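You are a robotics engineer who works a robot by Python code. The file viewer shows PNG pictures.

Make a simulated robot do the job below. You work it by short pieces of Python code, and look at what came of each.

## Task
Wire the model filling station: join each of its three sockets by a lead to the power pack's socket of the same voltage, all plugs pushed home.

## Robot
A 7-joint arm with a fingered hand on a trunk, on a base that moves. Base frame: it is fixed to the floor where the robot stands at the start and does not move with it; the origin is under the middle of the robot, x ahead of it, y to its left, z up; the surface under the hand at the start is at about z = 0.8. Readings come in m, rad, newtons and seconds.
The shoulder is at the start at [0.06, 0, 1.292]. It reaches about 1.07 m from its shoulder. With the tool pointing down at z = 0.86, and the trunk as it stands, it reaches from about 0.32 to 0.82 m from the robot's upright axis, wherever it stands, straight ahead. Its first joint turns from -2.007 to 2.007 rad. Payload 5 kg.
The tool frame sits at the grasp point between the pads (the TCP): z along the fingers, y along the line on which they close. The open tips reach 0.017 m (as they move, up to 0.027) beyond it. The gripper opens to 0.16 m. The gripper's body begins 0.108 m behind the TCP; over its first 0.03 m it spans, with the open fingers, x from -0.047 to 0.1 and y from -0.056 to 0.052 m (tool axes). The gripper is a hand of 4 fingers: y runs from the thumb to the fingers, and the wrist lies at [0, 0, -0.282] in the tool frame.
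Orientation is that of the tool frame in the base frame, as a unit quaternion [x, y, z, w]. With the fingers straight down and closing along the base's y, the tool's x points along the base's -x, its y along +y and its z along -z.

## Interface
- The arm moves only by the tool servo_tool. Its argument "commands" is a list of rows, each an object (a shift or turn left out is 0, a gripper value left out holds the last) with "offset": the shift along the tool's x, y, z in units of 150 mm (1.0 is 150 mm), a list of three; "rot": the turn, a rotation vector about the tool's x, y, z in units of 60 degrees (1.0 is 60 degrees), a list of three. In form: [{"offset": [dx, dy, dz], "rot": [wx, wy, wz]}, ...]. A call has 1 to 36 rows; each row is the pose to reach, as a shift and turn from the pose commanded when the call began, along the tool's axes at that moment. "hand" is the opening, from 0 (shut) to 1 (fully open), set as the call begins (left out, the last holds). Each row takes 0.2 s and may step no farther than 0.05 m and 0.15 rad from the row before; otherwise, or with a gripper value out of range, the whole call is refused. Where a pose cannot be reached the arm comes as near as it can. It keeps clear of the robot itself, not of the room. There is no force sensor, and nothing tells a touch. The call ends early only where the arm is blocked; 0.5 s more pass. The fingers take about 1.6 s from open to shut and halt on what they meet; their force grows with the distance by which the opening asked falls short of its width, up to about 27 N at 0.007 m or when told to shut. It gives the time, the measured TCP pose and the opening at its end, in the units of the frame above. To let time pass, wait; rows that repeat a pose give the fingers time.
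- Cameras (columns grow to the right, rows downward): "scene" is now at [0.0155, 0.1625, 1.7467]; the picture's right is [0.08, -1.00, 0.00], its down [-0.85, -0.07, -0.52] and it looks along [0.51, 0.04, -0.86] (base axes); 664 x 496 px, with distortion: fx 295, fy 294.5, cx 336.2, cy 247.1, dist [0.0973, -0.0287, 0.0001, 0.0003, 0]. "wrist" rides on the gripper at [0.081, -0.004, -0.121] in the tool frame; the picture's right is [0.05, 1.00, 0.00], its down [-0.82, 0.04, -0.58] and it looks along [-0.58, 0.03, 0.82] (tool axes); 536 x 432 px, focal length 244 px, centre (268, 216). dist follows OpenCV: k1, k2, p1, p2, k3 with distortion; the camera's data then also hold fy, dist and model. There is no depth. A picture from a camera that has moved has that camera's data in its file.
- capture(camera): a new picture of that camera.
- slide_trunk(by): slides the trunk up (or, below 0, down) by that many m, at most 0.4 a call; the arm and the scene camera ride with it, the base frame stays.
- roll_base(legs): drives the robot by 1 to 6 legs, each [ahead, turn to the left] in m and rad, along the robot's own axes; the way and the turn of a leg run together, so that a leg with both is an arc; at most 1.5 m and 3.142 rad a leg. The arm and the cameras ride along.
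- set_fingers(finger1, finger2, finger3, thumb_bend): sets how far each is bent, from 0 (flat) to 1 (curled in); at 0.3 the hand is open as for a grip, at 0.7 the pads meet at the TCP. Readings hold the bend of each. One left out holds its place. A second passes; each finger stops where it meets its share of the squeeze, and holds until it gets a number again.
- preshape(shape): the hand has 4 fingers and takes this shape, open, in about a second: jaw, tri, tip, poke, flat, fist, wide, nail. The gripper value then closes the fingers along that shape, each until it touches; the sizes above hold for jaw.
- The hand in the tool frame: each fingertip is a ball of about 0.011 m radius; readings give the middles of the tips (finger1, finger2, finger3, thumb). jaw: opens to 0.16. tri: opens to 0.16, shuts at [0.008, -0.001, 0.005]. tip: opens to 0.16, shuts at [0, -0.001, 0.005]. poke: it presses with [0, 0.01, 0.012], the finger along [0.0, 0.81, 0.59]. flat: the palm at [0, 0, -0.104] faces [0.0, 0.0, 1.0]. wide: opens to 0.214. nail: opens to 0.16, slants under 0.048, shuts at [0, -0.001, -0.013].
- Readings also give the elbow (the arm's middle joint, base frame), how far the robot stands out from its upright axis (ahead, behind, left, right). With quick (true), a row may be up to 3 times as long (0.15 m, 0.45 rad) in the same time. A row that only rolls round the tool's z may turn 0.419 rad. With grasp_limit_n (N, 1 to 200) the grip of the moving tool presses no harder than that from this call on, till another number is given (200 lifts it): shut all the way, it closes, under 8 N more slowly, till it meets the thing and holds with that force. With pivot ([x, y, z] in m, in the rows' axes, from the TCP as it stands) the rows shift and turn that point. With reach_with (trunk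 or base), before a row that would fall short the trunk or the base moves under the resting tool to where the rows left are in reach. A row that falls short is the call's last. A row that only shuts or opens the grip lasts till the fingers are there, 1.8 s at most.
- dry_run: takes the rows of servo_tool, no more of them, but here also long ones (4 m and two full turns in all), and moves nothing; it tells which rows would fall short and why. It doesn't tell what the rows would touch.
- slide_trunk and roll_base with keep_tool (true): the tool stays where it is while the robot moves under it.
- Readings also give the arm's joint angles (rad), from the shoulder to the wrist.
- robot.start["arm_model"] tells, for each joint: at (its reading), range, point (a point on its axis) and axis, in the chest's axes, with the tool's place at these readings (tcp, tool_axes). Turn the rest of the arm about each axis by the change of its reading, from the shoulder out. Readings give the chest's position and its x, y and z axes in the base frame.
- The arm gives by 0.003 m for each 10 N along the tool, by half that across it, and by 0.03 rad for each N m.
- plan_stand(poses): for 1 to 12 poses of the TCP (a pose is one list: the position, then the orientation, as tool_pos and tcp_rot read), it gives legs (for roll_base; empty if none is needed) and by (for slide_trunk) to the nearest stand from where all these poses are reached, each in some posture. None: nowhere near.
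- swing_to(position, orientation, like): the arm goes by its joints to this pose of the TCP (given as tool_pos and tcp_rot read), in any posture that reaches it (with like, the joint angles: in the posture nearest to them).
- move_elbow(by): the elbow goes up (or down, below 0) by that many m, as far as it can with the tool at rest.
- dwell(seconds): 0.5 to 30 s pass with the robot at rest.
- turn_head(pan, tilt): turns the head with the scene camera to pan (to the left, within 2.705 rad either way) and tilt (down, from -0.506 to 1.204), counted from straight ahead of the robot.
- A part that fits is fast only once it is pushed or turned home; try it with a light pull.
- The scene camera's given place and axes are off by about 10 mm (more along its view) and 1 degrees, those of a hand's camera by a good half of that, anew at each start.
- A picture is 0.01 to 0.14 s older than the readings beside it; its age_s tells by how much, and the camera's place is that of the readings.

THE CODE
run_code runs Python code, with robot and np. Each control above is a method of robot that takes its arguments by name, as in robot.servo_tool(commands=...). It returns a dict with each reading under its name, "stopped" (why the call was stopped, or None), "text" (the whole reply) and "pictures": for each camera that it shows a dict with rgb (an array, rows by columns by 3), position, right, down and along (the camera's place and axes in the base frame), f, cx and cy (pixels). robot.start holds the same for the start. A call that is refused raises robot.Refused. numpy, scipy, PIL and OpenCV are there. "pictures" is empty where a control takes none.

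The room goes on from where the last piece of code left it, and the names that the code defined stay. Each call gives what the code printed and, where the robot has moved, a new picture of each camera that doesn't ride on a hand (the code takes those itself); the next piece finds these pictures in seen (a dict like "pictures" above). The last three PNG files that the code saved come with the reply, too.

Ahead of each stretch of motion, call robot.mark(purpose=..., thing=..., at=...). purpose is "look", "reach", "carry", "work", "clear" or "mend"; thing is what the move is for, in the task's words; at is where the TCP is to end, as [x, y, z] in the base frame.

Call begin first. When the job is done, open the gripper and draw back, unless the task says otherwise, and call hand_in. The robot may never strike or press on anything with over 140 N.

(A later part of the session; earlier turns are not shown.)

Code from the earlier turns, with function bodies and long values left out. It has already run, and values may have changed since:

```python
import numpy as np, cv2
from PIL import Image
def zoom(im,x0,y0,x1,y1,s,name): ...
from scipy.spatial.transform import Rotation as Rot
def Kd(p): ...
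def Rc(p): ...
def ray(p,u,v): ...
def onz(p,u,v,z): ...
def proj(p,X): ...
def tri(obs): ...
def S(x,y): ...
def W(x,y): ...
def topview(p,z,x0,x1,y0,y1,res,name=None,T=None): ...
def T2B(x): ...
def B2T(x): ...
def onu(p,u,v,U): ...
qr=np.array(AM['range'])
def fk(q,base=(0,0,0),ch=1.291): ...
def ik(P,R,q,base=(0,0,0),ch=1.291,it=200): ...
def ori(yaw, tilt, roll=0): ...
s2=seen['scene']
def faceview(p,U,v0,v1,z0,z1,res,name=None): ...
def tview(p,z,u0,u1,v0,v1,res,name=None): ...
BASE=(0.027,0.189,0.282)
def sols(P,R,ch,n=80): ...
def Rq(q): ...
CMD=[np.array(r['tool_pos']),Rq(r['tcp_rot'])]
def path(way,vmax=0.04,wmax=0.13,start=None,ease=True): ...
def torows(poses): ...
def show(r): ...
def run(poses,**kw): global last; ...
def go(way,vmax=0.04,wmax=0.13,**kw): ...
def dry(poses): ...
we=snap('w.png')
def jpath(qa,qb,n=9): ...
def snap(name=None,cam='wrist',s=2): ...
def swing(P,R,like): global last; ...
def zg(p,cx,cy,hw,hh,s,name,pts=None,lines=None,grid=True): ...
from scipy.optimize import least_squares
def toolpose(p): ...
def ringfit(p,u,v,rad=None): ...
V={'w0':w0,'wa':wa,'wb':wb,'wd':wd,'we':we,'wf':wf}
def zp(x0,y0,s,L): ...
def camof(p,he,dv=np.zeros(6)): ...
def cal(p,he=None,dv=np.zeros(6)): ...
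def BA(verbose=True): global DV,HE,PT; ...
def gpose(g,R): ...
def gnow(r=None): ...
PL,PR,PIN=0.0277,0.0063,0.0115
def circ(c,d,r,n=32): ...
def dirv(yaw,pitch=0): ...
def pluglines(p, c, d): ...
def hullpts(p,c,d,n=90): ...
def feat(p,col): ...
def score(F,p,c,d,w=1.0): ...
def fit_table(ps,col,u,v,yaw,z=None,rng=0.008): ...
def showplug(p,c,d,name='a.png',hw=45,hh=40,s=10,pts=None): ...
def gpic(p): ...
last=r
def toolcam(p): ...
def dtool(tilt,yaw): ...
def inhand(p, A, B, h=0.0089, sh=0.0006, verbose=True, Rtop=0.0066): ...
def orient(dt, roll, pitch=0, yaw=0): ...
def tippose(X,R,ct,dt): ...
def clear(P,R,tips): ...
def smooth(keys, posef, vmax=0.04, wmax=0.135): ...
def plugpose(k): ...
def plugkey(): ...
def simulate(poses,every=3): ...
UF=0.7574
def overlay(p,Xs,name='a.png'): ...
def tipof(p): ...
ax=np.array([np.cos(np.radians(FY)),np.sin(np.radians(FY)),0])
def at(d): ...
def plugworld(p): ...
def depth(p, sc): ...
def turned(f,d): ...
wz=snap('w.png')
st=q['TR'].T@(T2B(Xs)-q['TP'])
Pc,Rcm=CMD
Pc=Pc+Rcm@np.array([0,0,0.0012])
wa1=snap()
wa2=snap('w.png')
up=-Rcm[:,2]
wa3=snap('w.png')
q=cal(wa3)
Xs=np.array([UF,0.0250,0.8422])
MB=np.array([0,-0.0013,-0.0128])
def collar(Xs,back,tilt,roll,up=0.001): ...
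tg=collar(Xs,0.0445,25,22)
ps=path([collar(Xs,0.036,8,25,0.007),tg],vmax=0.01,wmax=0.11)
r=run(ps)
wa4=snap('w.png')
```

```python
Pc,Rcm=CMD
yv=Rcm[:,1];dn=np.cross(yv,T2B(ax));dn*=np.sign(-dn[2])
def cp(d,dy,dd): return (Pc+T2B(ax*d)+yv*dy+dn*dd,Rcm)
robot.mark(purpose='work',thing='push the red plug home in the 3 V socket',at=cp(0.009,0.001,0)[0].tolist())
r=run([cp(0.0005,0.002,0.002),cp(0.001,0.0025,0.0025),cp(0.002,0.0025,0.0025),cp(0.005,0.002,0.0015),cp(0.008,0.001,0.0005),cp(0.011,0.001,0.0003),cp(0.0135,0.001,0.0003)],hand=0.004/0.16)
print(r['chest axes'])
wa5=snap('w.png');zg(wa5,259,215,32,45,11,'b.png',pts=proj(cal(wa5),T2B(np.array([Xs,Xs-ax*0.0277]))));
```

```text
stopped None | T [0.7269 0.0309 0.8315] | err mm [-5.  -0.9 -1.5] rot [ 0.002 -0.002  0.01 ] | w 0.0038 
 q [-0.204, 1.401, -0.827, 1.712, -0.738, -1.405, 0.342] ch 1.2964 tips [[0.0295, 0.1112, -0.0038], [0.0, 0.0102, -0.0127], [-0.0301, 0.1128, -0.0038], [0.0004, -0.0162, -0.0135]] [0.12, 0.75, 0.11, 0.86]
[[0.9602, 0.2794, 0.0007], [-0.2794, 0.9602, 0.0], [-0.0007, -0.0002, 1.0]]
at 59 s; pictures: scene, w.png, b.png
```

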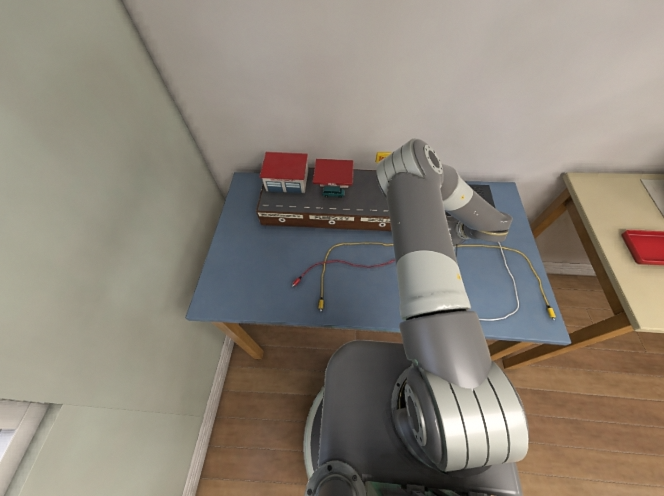

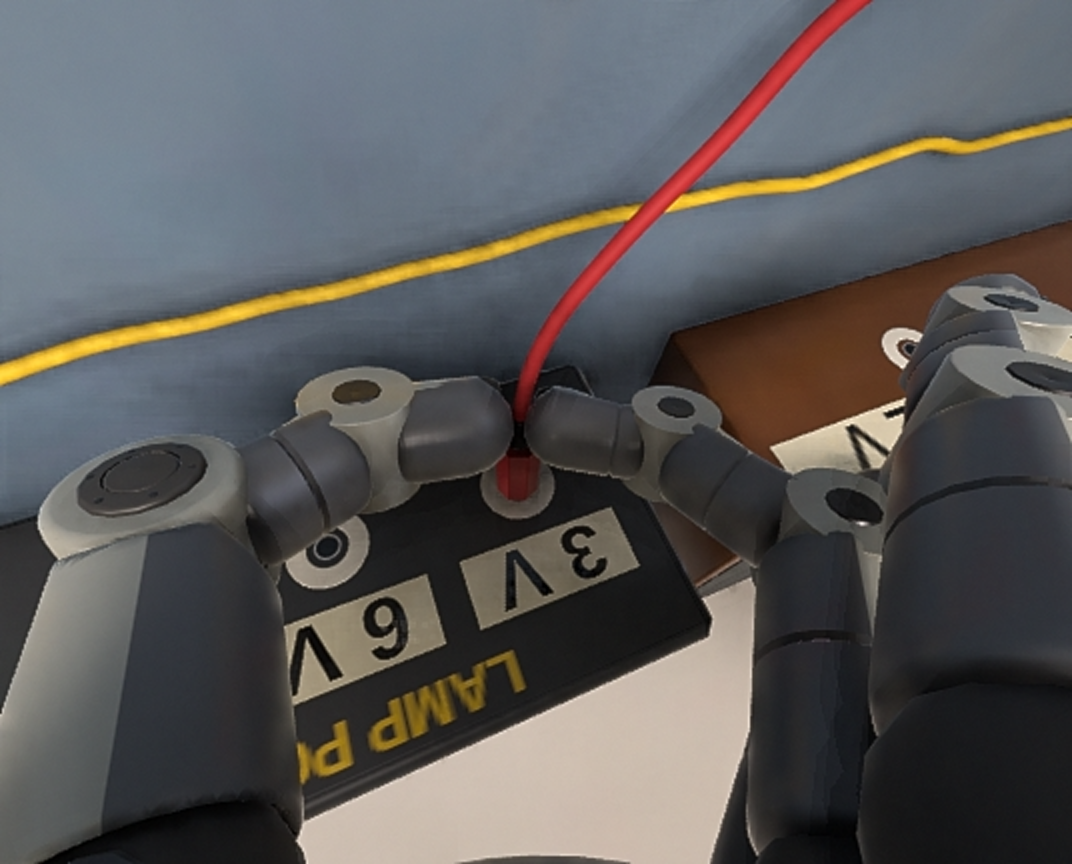

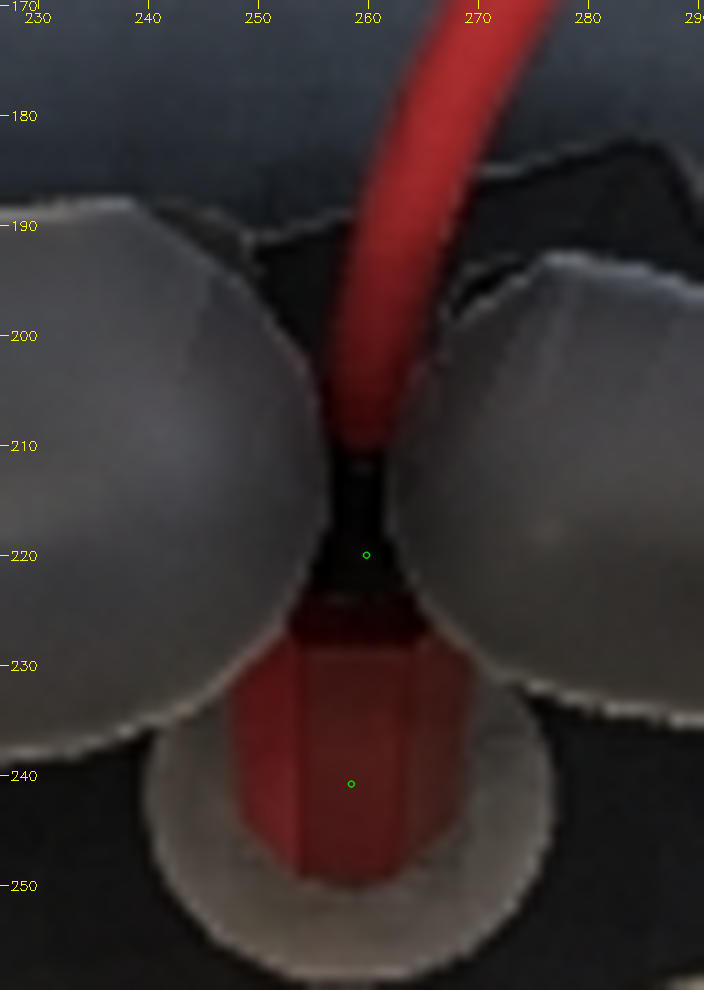

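```python
def rolled(P,R,ang,about):
    dR=Rot.from_rotvec(T2B(ax)*np.radians(ang)).as_matrix();return (about+dR@(P-about),dR@R)
Pc,Rcm=CMD;M=Pc+Rcm@MB
r=run([rolled(Pc+T2B(ax*0.0015),Rcm,3,M),rolled(Pc+T2B(ax*0.003),Rcm,6,M)])
print(r['chest axes'])
wa6=snap();a=zg(wa5,259,235,25,28,13,None);b=zg(wa6,259,235,25,28,13,None)
Image.fromarray(np.hstack([a,b])).save('b.png')
```

```text
stopped None | T [0.7275 0.0319 0.8326] | err mm [-7.4 -1.  -1.1] rot [-0.003  0.006  0.001] | w 0.0051 
 q [-0.124, 1.398, -0.782, 1.66, -0.77, -1.47, 0.403] ch 1.2964 tips [[0.0298, 0.1221, -0.0124], [0.0, 0.0104, -0.0132], [-0.0294, 0.1222, -0.0114], [0.0, -0.0151, -0.0147]] [0.04, 0.75, 0.04, 0.86]
[[0.9602, 0.2794, 0.0011], [-0.2794, 0.9602, -0.0004], [-0.0012, 0.0, 1.0]]
at 60 s; pictures: scene, b.png
```

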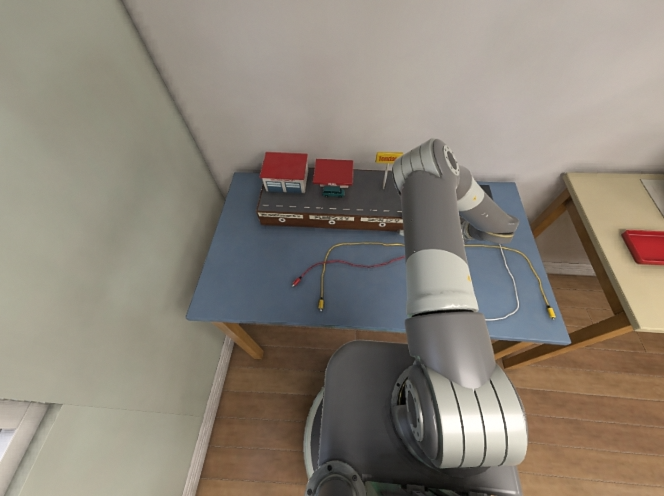

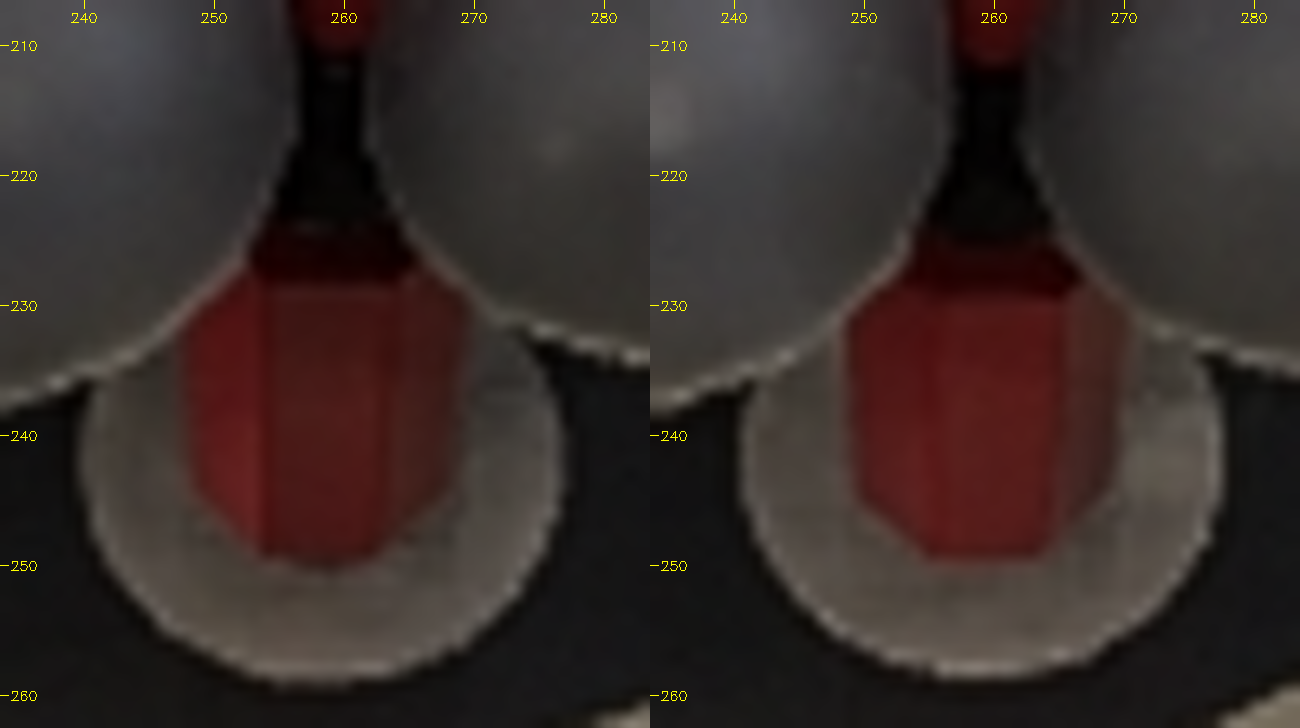

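```python
Pc,Rcm=CMD
robot.mark(purpose='work',thing='light pull on the red plug in the 3 V socket',at=(Pc-T2B(ax*0.011)).tolist())
r=run([(Pc-T2B(ax*d),Rcm) for d in (0.005,0.009,0.011)])
wa7=snap('w.png');b=zg(wa7,259,235,25,28,13,'b.png')
tview(seen['scene'],0.803,0.35,0.8,-0.2,0.8,0.0008,'a.png');
```

```text
stopped None | T [0.7238 0.0319 0.8338] | err mm [-0.1 -1.1  0.1] rot [-0.002  0.004  0.   ] | w 0.0031 
 q [-0.131, 1.389, -0.791, 1.684, -0.756, -1.485, 0.398] ch 1.2923 tips [[0.0312, 0.1154, -0.0072], [-0.0003, 0.0106, -0.0121], [-0.0299, 0.1142, -0.0056], [0.0, -0.0151, -0.0147]] [0.1, 0.74, 0.11, 0.86]
at 61 s; pictures: scene, w.png, b.png, a.png
```

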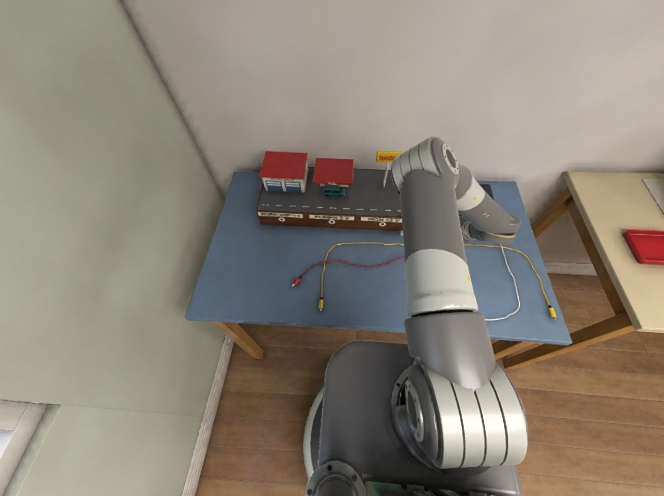

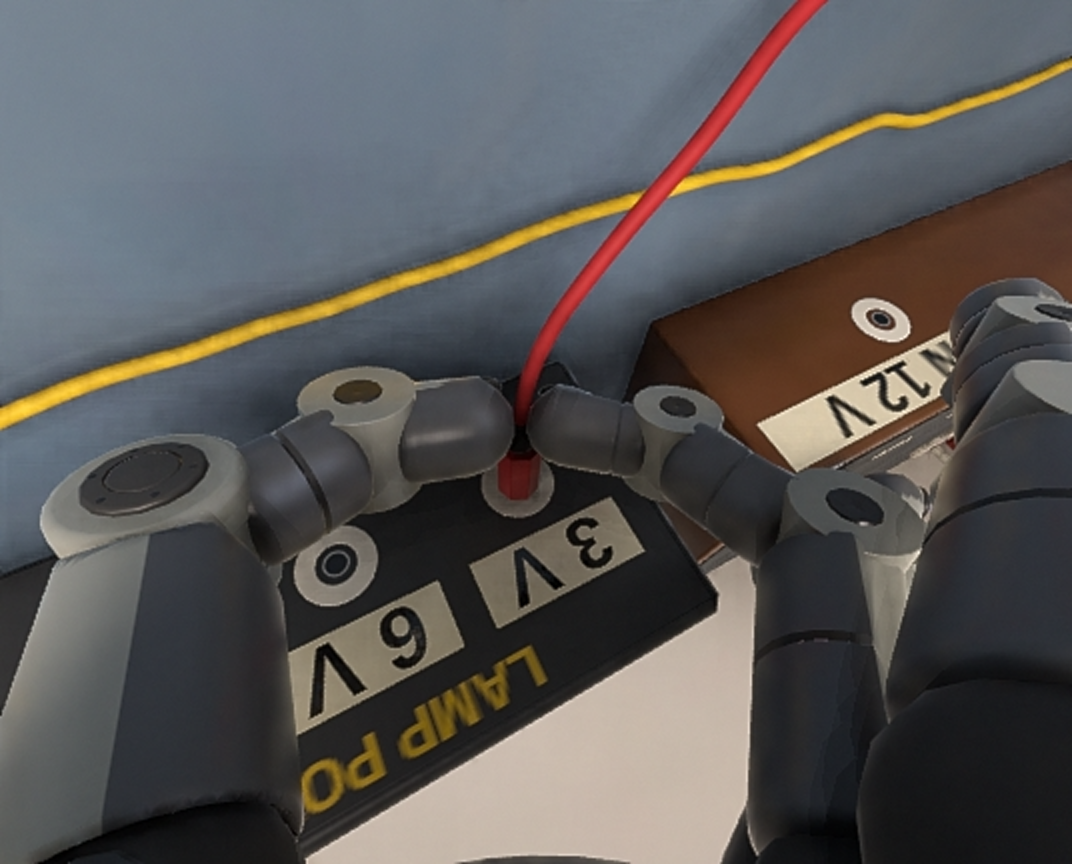

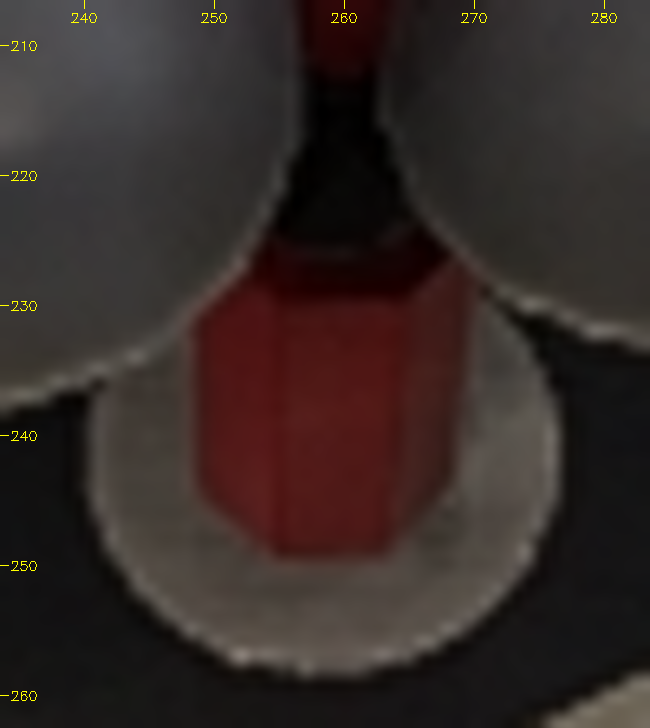

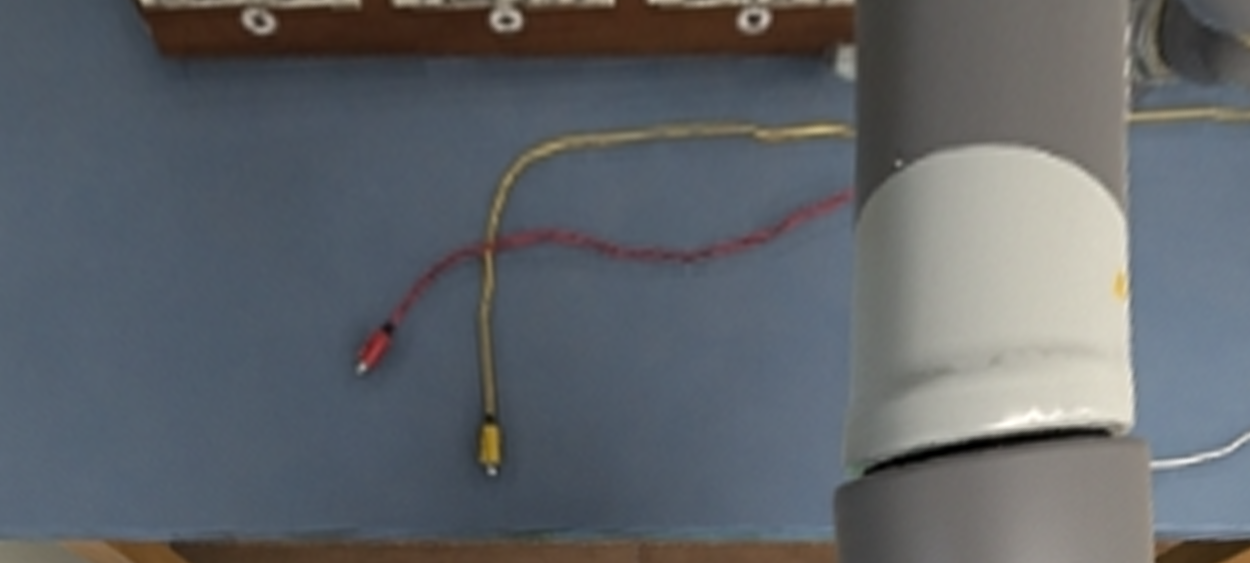

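```python
for n,a,b in [('canopy FL',S(303,258),(s2,312.7,182.5)),('canopy FR',S(474,236),(s2,351,183.5)),('garage FL',S(57,280),(s2,259.3,175.5)),('garage FR',S(264,254),(s2,304.5,178)),('sign L',S(541,127),(s2,375.5,162.5))]:
    X,e=tri([a,b]);print(n,B2T(X),e)
for n,a,b in [('canopy FR',S(474,236),(we,350,329)),('sign R',S(646,113),(we,265.5,348.5))]:
    X,e=tri([a,(cal(b[0]),b[1],b[2])]);print(n,B2T(X),e)
def simulate(poses,every=3,q=None):
    q=np.array(last['joint angles']) if q is None else q
    for i,(P,R) in enumerate(poses):
        q,e=ik(P,R,q,BASE,last['chest position'][2])
        lim='LIMIT' if ((q<qr[:,0]+0.05)|(q>qr[:,1]-0.05)).any() else ''
        if i%every==0 or i==len(poses)-1 or lim: print(i,np.round(q,2),np.round(B2T(P),3),'f3',np.round(B2T(P+R@[-0.03,0.12,-0.012]),3),'el',np.round(B2T(fk(q,BASE)[3][3]),2),lim)
    return q
G=np.array([0,-0.0013,-0.0128])
def handpose(k):
    # k: middle of the tip balls u,v,z, yaw, tilt, roll
    R=ori(k[3],k[4],k[5]);return (T2B(k[:3])-R@G,R)
def handkey():
    P,R=CMD
    f=lambda x:Rot.from_matrix(ori(*x)@R.T).as_rotvec()
    d=B2T(-R[:,0]);s=least_squares(f,[np.degrees(np.arctan2(d[1],d[0])),10,10])
    return np.r_[B2T(P+R@G),s.x]
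k0=handkey();print(k0)
yaw=146;dd=np.array([np.cos(np.radians(yaw)),np.sin(np.radians(yaw)),0])
pg=np.array([0.5225,0.496,0.845])-dd*0.006
keys=[k0,np.r_[k0[:3]+[-0.001,0,0.002],k0[3:]],[0.70,0.012,0.878,2,23,26],[0.62,0.12,0.92,35,14,12],[0.54,0.38,0.90,110,8,3],[*pg,yaw,8,1]]
ps=smooth(keys,handpose);print(len(ps));q1=simulate(ps)
keys2=[[*pg,yaw,8,1],[0.54,0.46,0.875,125,7,3],[0.60,0.41,0.875,60,5,14],[0.66,0.39,0.865,12,4,26],[0.70,0.386,0.85,0,4,30],[0.74,0.386,0.85,0,4,30]]
simulate(smooth(keys2,handpose),3,q1);
```

```text
canopy FL [0.8178 0.4593 0.9801] [0.0004, 0.0004]
canopy FR [0.8355 0.3264 0.9614] [0.0028, 0.0028]
garage FL [0.8461 0.6531 0.969 ] [0.0021, 0.0021]
garage FR [0.8308 0.4895 0.9821] [0.0034, 0.0034]
sign L [0.8685 0.2479 1.0356] [0.0004, 0.0004]
canopy FR [0.8007 0.2968 1.0003] [0.0219, 0.0219]
sign R [0.8898 0.1556 1.0154] [0.0049, 0.0049]
[ 0.7184  0.0264  0.8433 -0.6    25.     28.    ]
22
0 [-0.14  1.36 -0.82  1.72 -0.78 -1.51  0.4 ] [0.715 0.027 0.852] f3 [0.737 0.123 0.928] el [0.53 0.19 1.35] 
3 [-0.35  1.29 -0.99  1.87 -0.97 -1.56  0.26] [0.658 0.058 0.898] f3 [0.651 0.169 0.955] el [0.51 0.26 1.38] 
6 [-0.64  1.3  -1.08  2.01 -1.03 -1.55  0.04] [0.617 0.132 0.908] f3 [0.569 0.238 0.951] el [0.47 0.36 1.38] 
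9 [-0.89  1.32 -1.12  2.08 -1.05 -1.53 -0.18] [0.584 0.207 0.905] f3 [0.498 0.29  0.939] el [0.41 0.44 1.37] 
12 [-1.13  1.36 -1.14  2.1  -1.06 -1.51 -0.37] [0.559 0.285 0.899] f3 [0.446 0.33  0.927] el [0.34 0.5  1.36] 
15 [-1.32  1.39 -1.14  2.06 -1.07 -1.5  -0.55] [0.541 0.363 0.89 ] f3 [0.419 0.36  0.913] el [0.28 0.53 1.34] 
18 [-1.44  1.45 -1.13  1.95 -1.06 -1.49 -0.74] [0.53  0.436 0.867] f3 [0.418 0.386 0.887] el [0.23 0.55 1.32] 
21 [-1.49  1.54 -1.11  1.8  -1.05 -1.49 -0.89] [0.525 0.492 0.832] f3 [0.435 0.409 0.85 ] el [0.22 0.55 1.29] 
0 [-1.48  1.52 -1.11  1.82 -1.06 -1.48 -0.84] [0.527 0.485 0.84 ] f3 [0.431 0.409 0.859] el [0.22 0.55 1.29] 
3 [-1.43  1.46 -1.12  1.87 -1.11 -1.47 -0.53] [0.541 0.454 0.862] f3 [0.424 0.421 0.886] el [0.24 0.55 1.32] 
6 [-1.33  1.43 -1.08  1.84 -1.16 -1.45 -0.19] [0.56  0.435 0.863] f3 [0.44  0.449 0.892] el [0.27 0.54 1.33] 
9 [-1.21  1.39 -1.04  1.79 -1.18 -1.46  0.15] [0.581 0.421 0.863] f3 [0.477 0.478 0.9  ] el [0.31 0.52 1.34] 
12 [-1.09  1.36 -0.99  1.75 -1.18 -1.46  0.45] [0.604 0.41  0.863] f3 [0.533 0.501 0.909] el [0.35 0.49 1.35] 
15 [-0.97  1.33 -0.91  1.74 -1.12 -1.44  0.7 ] [0.628 0.402 0.86 ] f3 [0.598 0.509 0.916] el [0.39 0.46 1.36] 
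18 [-0.84  1.31 -0.83  1.73 -1.   -1.39  0.89] [0.666 0.396 0.852] f3 [0.679 0.5   0.919] el [0.42 0.43 1.36] 
21 [-0.71  1.38 -0.79  1.51 -1.   -1.35  1.06] [0.741 0.394 0.84 ] f3 [0.77  0.49  0.912] el [0.46 0.4  1.34]
at 61 s; pictures: none, as the robot has not moved
```

```python
robot.mark(purpose='reach',thing='left plug of the red lead',at=T2B([0.527,0.493,0.8]).tolist())
r=run([tuple(CMD)]+ps,hand=0.024/0.16)
wb1=snap('w.png');V['wb1']=wb1
c,y,sc=fit_table([wb1],'red',0.5225,0.496,146,rng=0.012);print(c,y,sc,gnow())
showplug(wb1,T2B(c),dirv(y),'a.png',60,50,8);
```

```text
stopped None | T [0.5251 0.4921 0.8314] | err mm [-0.  -0.3 -0.9] rot [-0.004  0.003  0.005] | w 0.0231 
 q [-1.485, 1.536, -1.103, 1.794, -1.054, -1.482, -0.892] ch 1.2926 tips [[0.0301, 0.1228, -0.0123], [0.0005, 0.022, -0.0113], [-0.0301, 0.1249, -0.0154], [0.0007, -0.0251, -0.0145]] [0.03, 0.7, 0.02, 0.55]
[0.5264 0.4946 0.8037] 145.135998484908 32.660701751708984 [0.5275 0.4925 0.844 ]
at 67 s; pictures: scene, w.png, a.png
```

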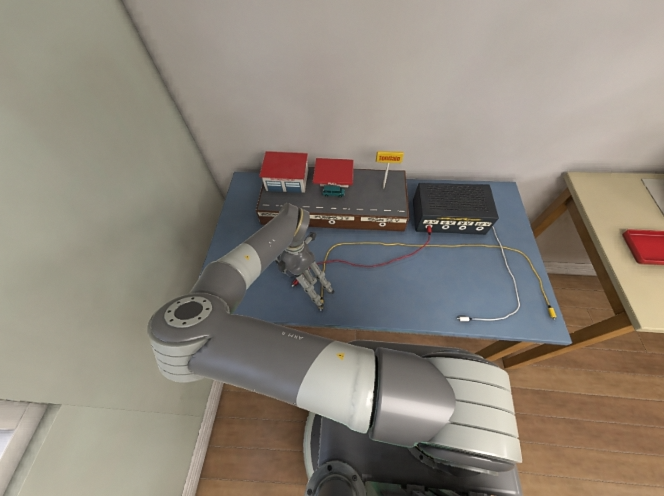

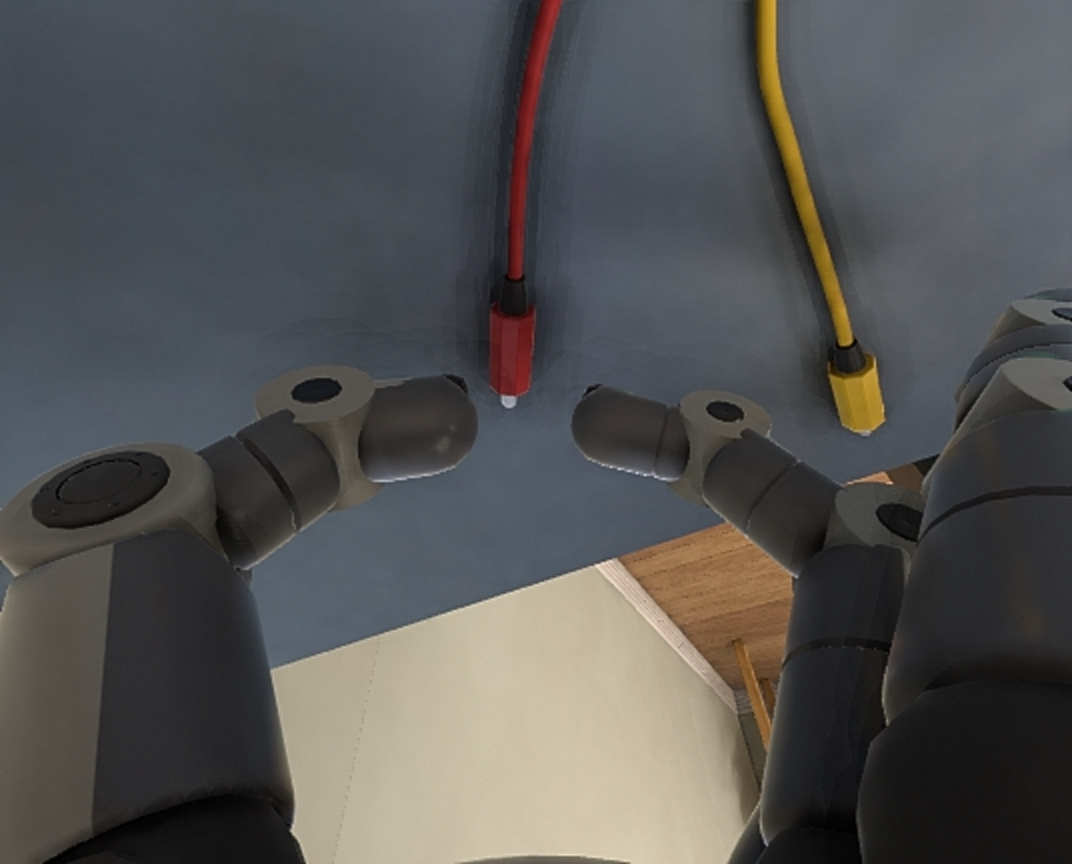

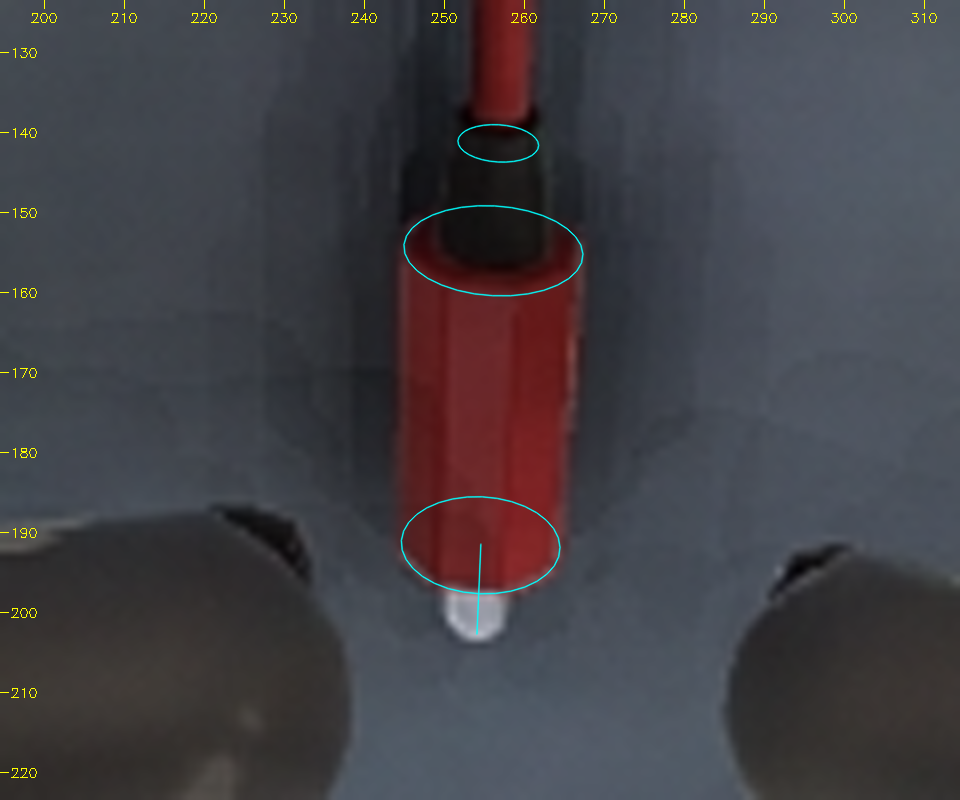

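```python
cy,yy,sc=fit_table([wb1],'yellow',0.445,0.405,180,rng=0.012);print(cy,yy,sc)
def segd(X,c,y,a=-0.024,b=0.024):
    d=B2T(dirv(y));t=np.clip((X-c)@d,a,b);return np.linalg.norm(X-(c+t*d))
for yaw_,tilt,roll in [(145,8,1),(145,16,2),(137,8,1),(153,8,1),(137,14,2),(153,14,2)]:
    dd=B2T(dirv(y));P,R=handpose([*(c-dd*0.006)[:2],0.8125,yaw_,tilt,roll])
    for nm,tp in [('f3',[-0.03,0.124,-0.0145]),('f3 droop',[-0.03,0.106,-0.001]),('f1',[0.03,0.124,-0.0145])]:
        X=B2T(P+R@tp);print(yaw_,tilt,nm,X,round((segd(X,cy,yy,-0.2)-0.0177)*1000,1))
```

```text
[0.4478 0.4015 0.8037] 181.4267996234444 50.631954193115234
145 8 f3 [0.4354 0.4055 0.8205] -0.3
145 8 f3 droop [0.444  0.4212 0.8069] 2.4
145 8 f1 [0.4839 0.3713 0.8122] 14.5
145 16 f3 [0.4364 0.4052 0.8268] 5.7
145 16 f3 droop [0.4434 0.4217 0.8132] 4.7
145 16 f1 [0.4834 0.3716 0.8102] 13.7
137 8 f3 [0.4244 0.4197 0.8205] 7.6
137 8 f3 droop [0.4351 0.434  0.8069] 15.3
137 8 f1 [0.4677 0.3791 0.8122] 6.7
153 8 f3 [0.4482 0.393  0.8205] 1.1
153 8 f3 droop [0.4546 0.4097 0.8069] -9.0
153 8 f1 [0.5011 0.3659 0.8122] 20.1
137 14 f3 [0.4251 0.4194 0.8258] 11.1
137 14 f3 droop [0.4347 0.4344 0.8121] 16.6
137 14 f1 [0.4674 0.3793 0.8113] 6.2
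153 14 f3 [0.449  0.3929 0.8258] 6.0
153 14 f3 droop [0.4541 0.41   0.8121] -5.9
153 14 f1 [0.5007 0.366  0.8113] 19.8
at 67 s; pictures: none, as the robot has not moved
```

```python
def relplug(p,c,y):
    q=cal(p);M=B2T(q['TP']+q['TR']@G);d=B2T(dirv(y));n=np.array([-d[1],d[0],0])
    print('front ahead of balls',round(((c-M)@d+PL/2)*1000,1),'to the finger side',round((c-M)@n*1000,1),'h',round((M-c)[2]*1000,1))
dd=B2T(dirv(y));nn=np.array([-dd[1],dd[0],0])
kg=np.array([*(c-dd*0.0078)[:2],0.811,143.5,13,1.5])
ps=smooth([handkey(),kg+[0,0,0.014,0,0,0],kg],handpose,vmax=0.009)
r=run(ps);print(len(ps),r['chest axes'])
wb2=snap('w.png');V['wb2']=wb2
c2,y2,sc=fit_table([wb2],'red',c[0],c[1],y);print(c2,y2,sc,gnow());relplug(wb2,c2,y2)
showplug(wb2,T2B(c2),dirv(y2),'a.png',60,50,8);
```

```text
stopped None | T [0.5291 0.4912 0.7994] | err mm [-0.4  0.6  0.8] rot [-0.001 -0.001 -0.   ] | w 0.0241 
 q [-1.382, 1.567, -1.042, 1.712, -1.016, -1.511, -0.873] ch 1.2923 tips [[0.03, 0.1246, -0.0146], [0.0, 0.0221, -0.0121], [-0.0301, 0.1249, -0.0154], [0.0, -0.0236, -0.0146]] [0.0, 0.7, 0.02, 0.55]
5 [[0.9602, 0.2795, 0.0002], [-0.2795, 0.9602, -0.0001], [-0.0002, 0.0001, 1.0]]
[0.5251 0.4953 0.8037] 145.09661375591344 28.753604888916016 [0.5324 0.4908 0.8118]
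front ahead of balls 23.6 to the finger side -0.1 h 7.3
at 68 s; pictures: scene, w.png, a.png
```

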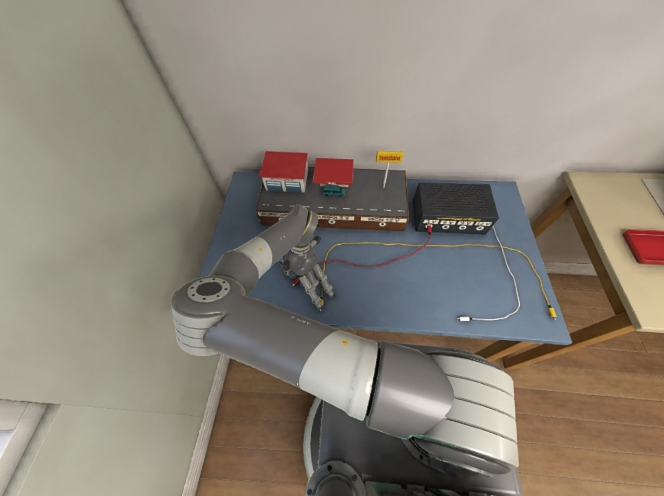

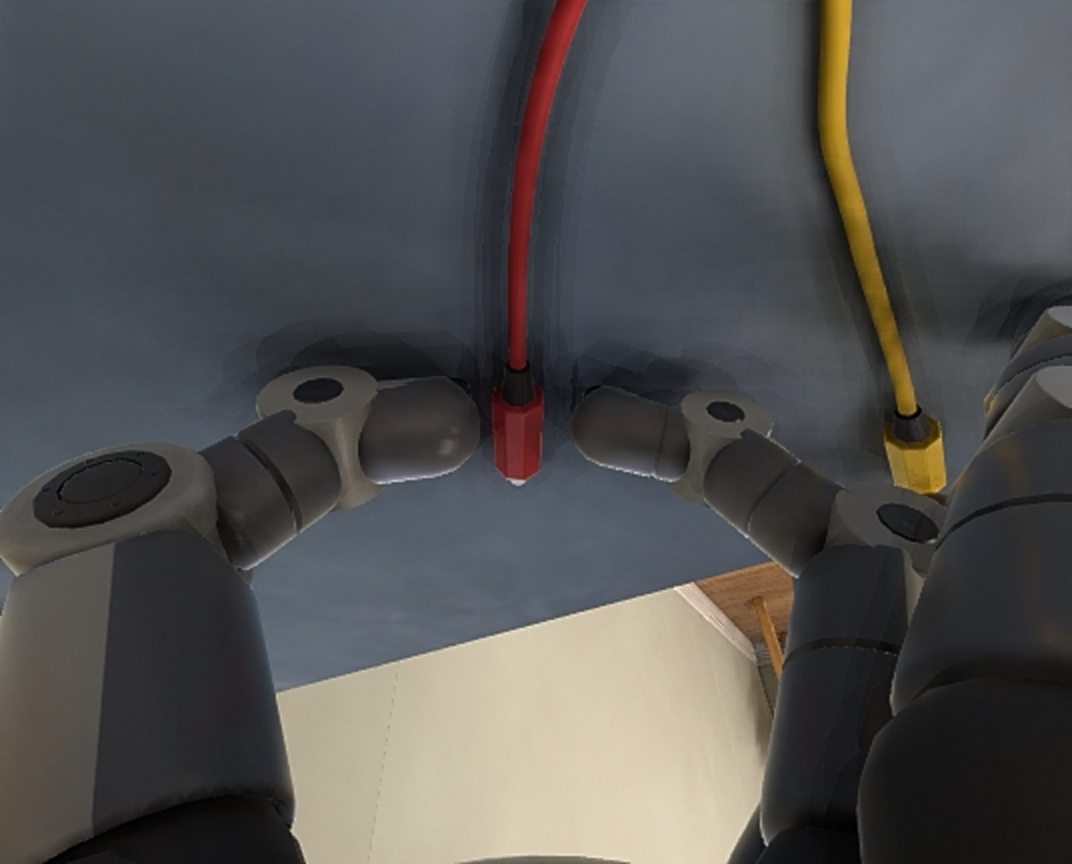

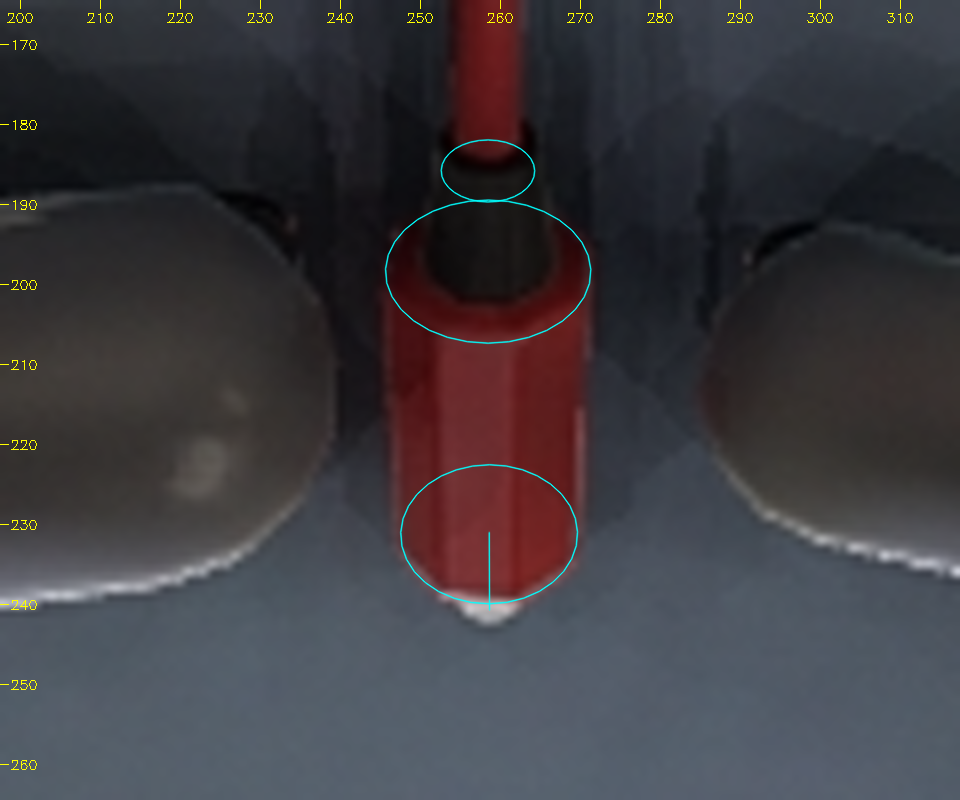

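```python
kg=kg+np.r_[dd[:2]*0.0015,-0.0008,0,0,0]
r=run([handpose(kg)]*5,hand=0.0,grasp_limit_n=10)
wb3=snap();a=zg(wb3,259,215,32,40,9,None)
robot.mark(purpose='carry',thing='left plug of the red lead, to the PUMPS 3 V socket',at=T2B([0.738,0.39,0.84]).tolist())
r=run([handpose(kg+[0,0,d,0,0,0]) for d in (0.003,0.007,0.013,0.021,0.028)])
wb4=snap('w.png');b=zg(wb4,259,215,32,40,9,None)
Image.fromarray(np.hstack([a,b])).save('a.png')
```

```text
stopped None | T [0.5276 0.4889 0.8011] | err mm [-0.7 -2.6  3.3] rot [-0.021  0.009 -0.001] | w 0.0075 
 q [-1.382, 1.569, -1.045, 1.7, -1.038, -1.518, -0.845] ch 1.2923 tips [[0.0303, 0.1194, -0.01], [0.0004, 0.011, -0.0123], [-0.0298, 0.1176, -0.0085], [-0.0004, -0.0174, -0.0146]] [0.07, 0.74, 0.08, 0.58]
stopped None | T [0.528  0.4917 0.8269] | err mm [-0.3  0.2  1.1] rot [ 0.001 -0.002 -0.   ] | w 0.0059 
 q [-1.398, 1.515, -1.063, 1.754, -1.044, -1.529, -0.869] ch 1.2922 tips [[0.0295, 0.1077, -0.0007], [0.0002, 0.013, -0.0109], [-0.0294, 0.0994, 0.0032], [-0.0007, -0.0184, -0.0135]] [0.15, 0.73, 0.24, 0.58]
at 72 s; pictures: scene, w.png, a.png
```

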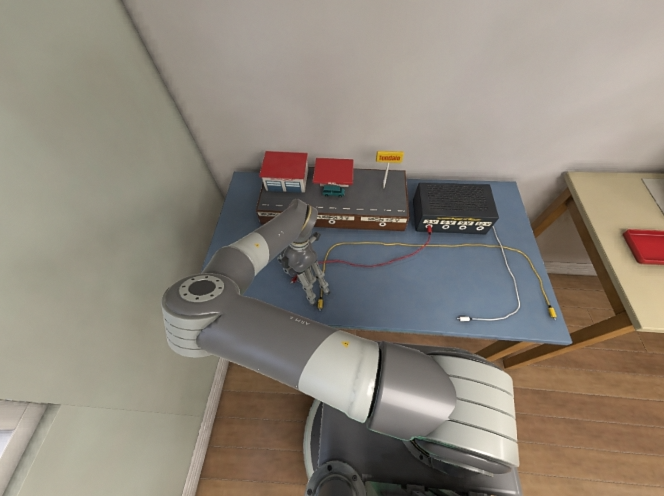

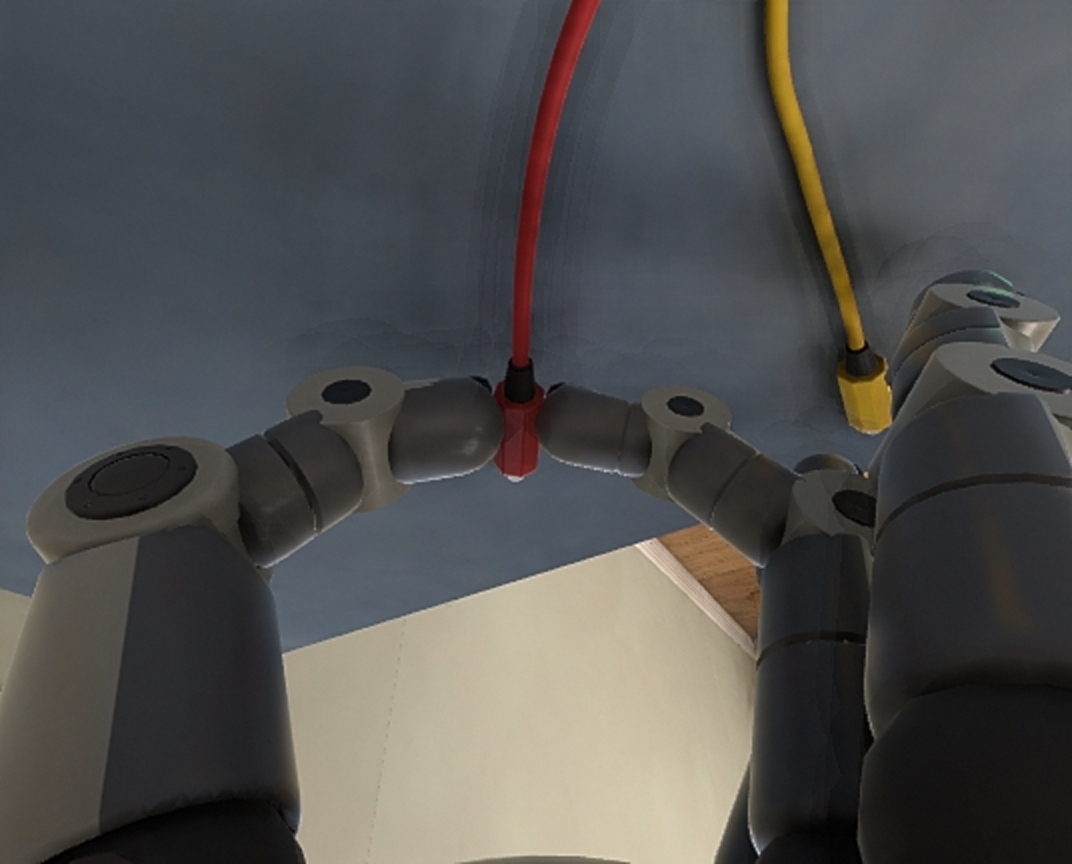

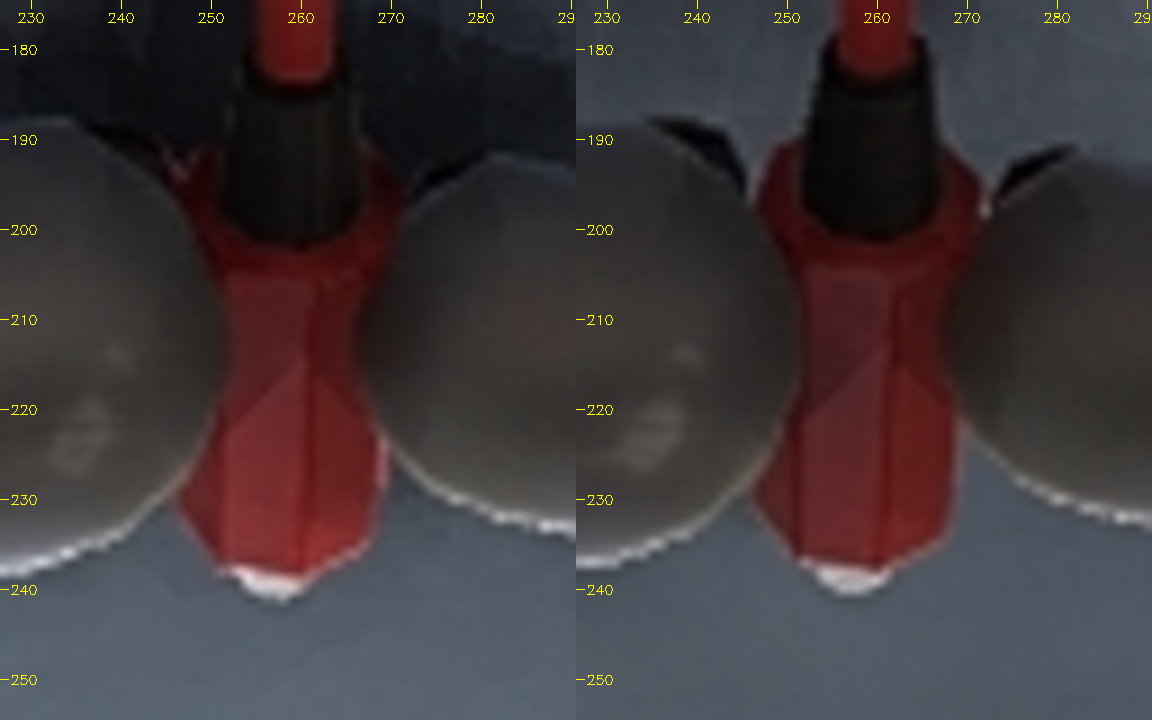

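```python
keys=[handkey(),[0.538,0.470,0.868,128,11,4],[0.585,0.42,0.88,70,8,12],[0.65,0.392,0.872,15,5,25],[0.692,0.383,0.857,-0.6,4,30]]
ps=smooth(keys,handpose);print(len(ps));simulate(ps,5)
r=run(ps,grasp_limit_n=200)
wb5=snap('w.png');V['wb5']=wb5
zg(wb5,259,225,40,50,9,'a.png',pts=proj(cal(wb5),np.array([PT['P']])));
```

```text
20
0 [-1.4   1.5  -1.07  1.77 -1.06 -1.53 -0.81] [0.53  0.485 0.836] f3 [0.432 0.412 0.858] el [0.25 0.55 1.3 ] 
5 [-1.31  1.4  -1.06  1.84 -1.13 -1.48 -0.27] [0.553 0.445 0.864] f3 [0.433 0.449 0.897] el [0.28 0.53 1.34] 
10 [-1.15  1.35 -1.    1.81 -1.15 -1.44  0.27] [0.589 0.419 0.868] f3 [0.5   0.495 0.911] el [0.33 0.5  1.36] 
15 [-0.95  1.3  -0.89  1.78 -1.08 -1.41  0.72] [0.632 0.403 0.863] f3 [0.613 0.511 0.922] el [0.39 0.46 1.37] 
19 [-0.77  1.31 -0.78  1.7  -0.95 -1.34  0.95] [0.693 0.391 0.847] f3 [0.723 0.487 0.919] el [0.44 0.41 1.36] 
stopped None | T [0.6942 0.3906 0.8458] | err mm [ 1.3  0.1 -0.8] rot [-0.002 -0.001  0.003] | w 0.0039 
 q [-0.77, 1.309, -0.782, 1.703, -0.955, -1.342, 0.949] ch 1.2924 tips [[0.0298, 0.0943, 0.0049], [-0.0001, 0.0114, -0.0121], [-0.0304, 0.0939, 0.0049], [0.0, -0.0165, -0.0136]] [0.27, 0.74, 0.28, 0.59]
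at 76 s; pictures: scene, w.png, a.png
```

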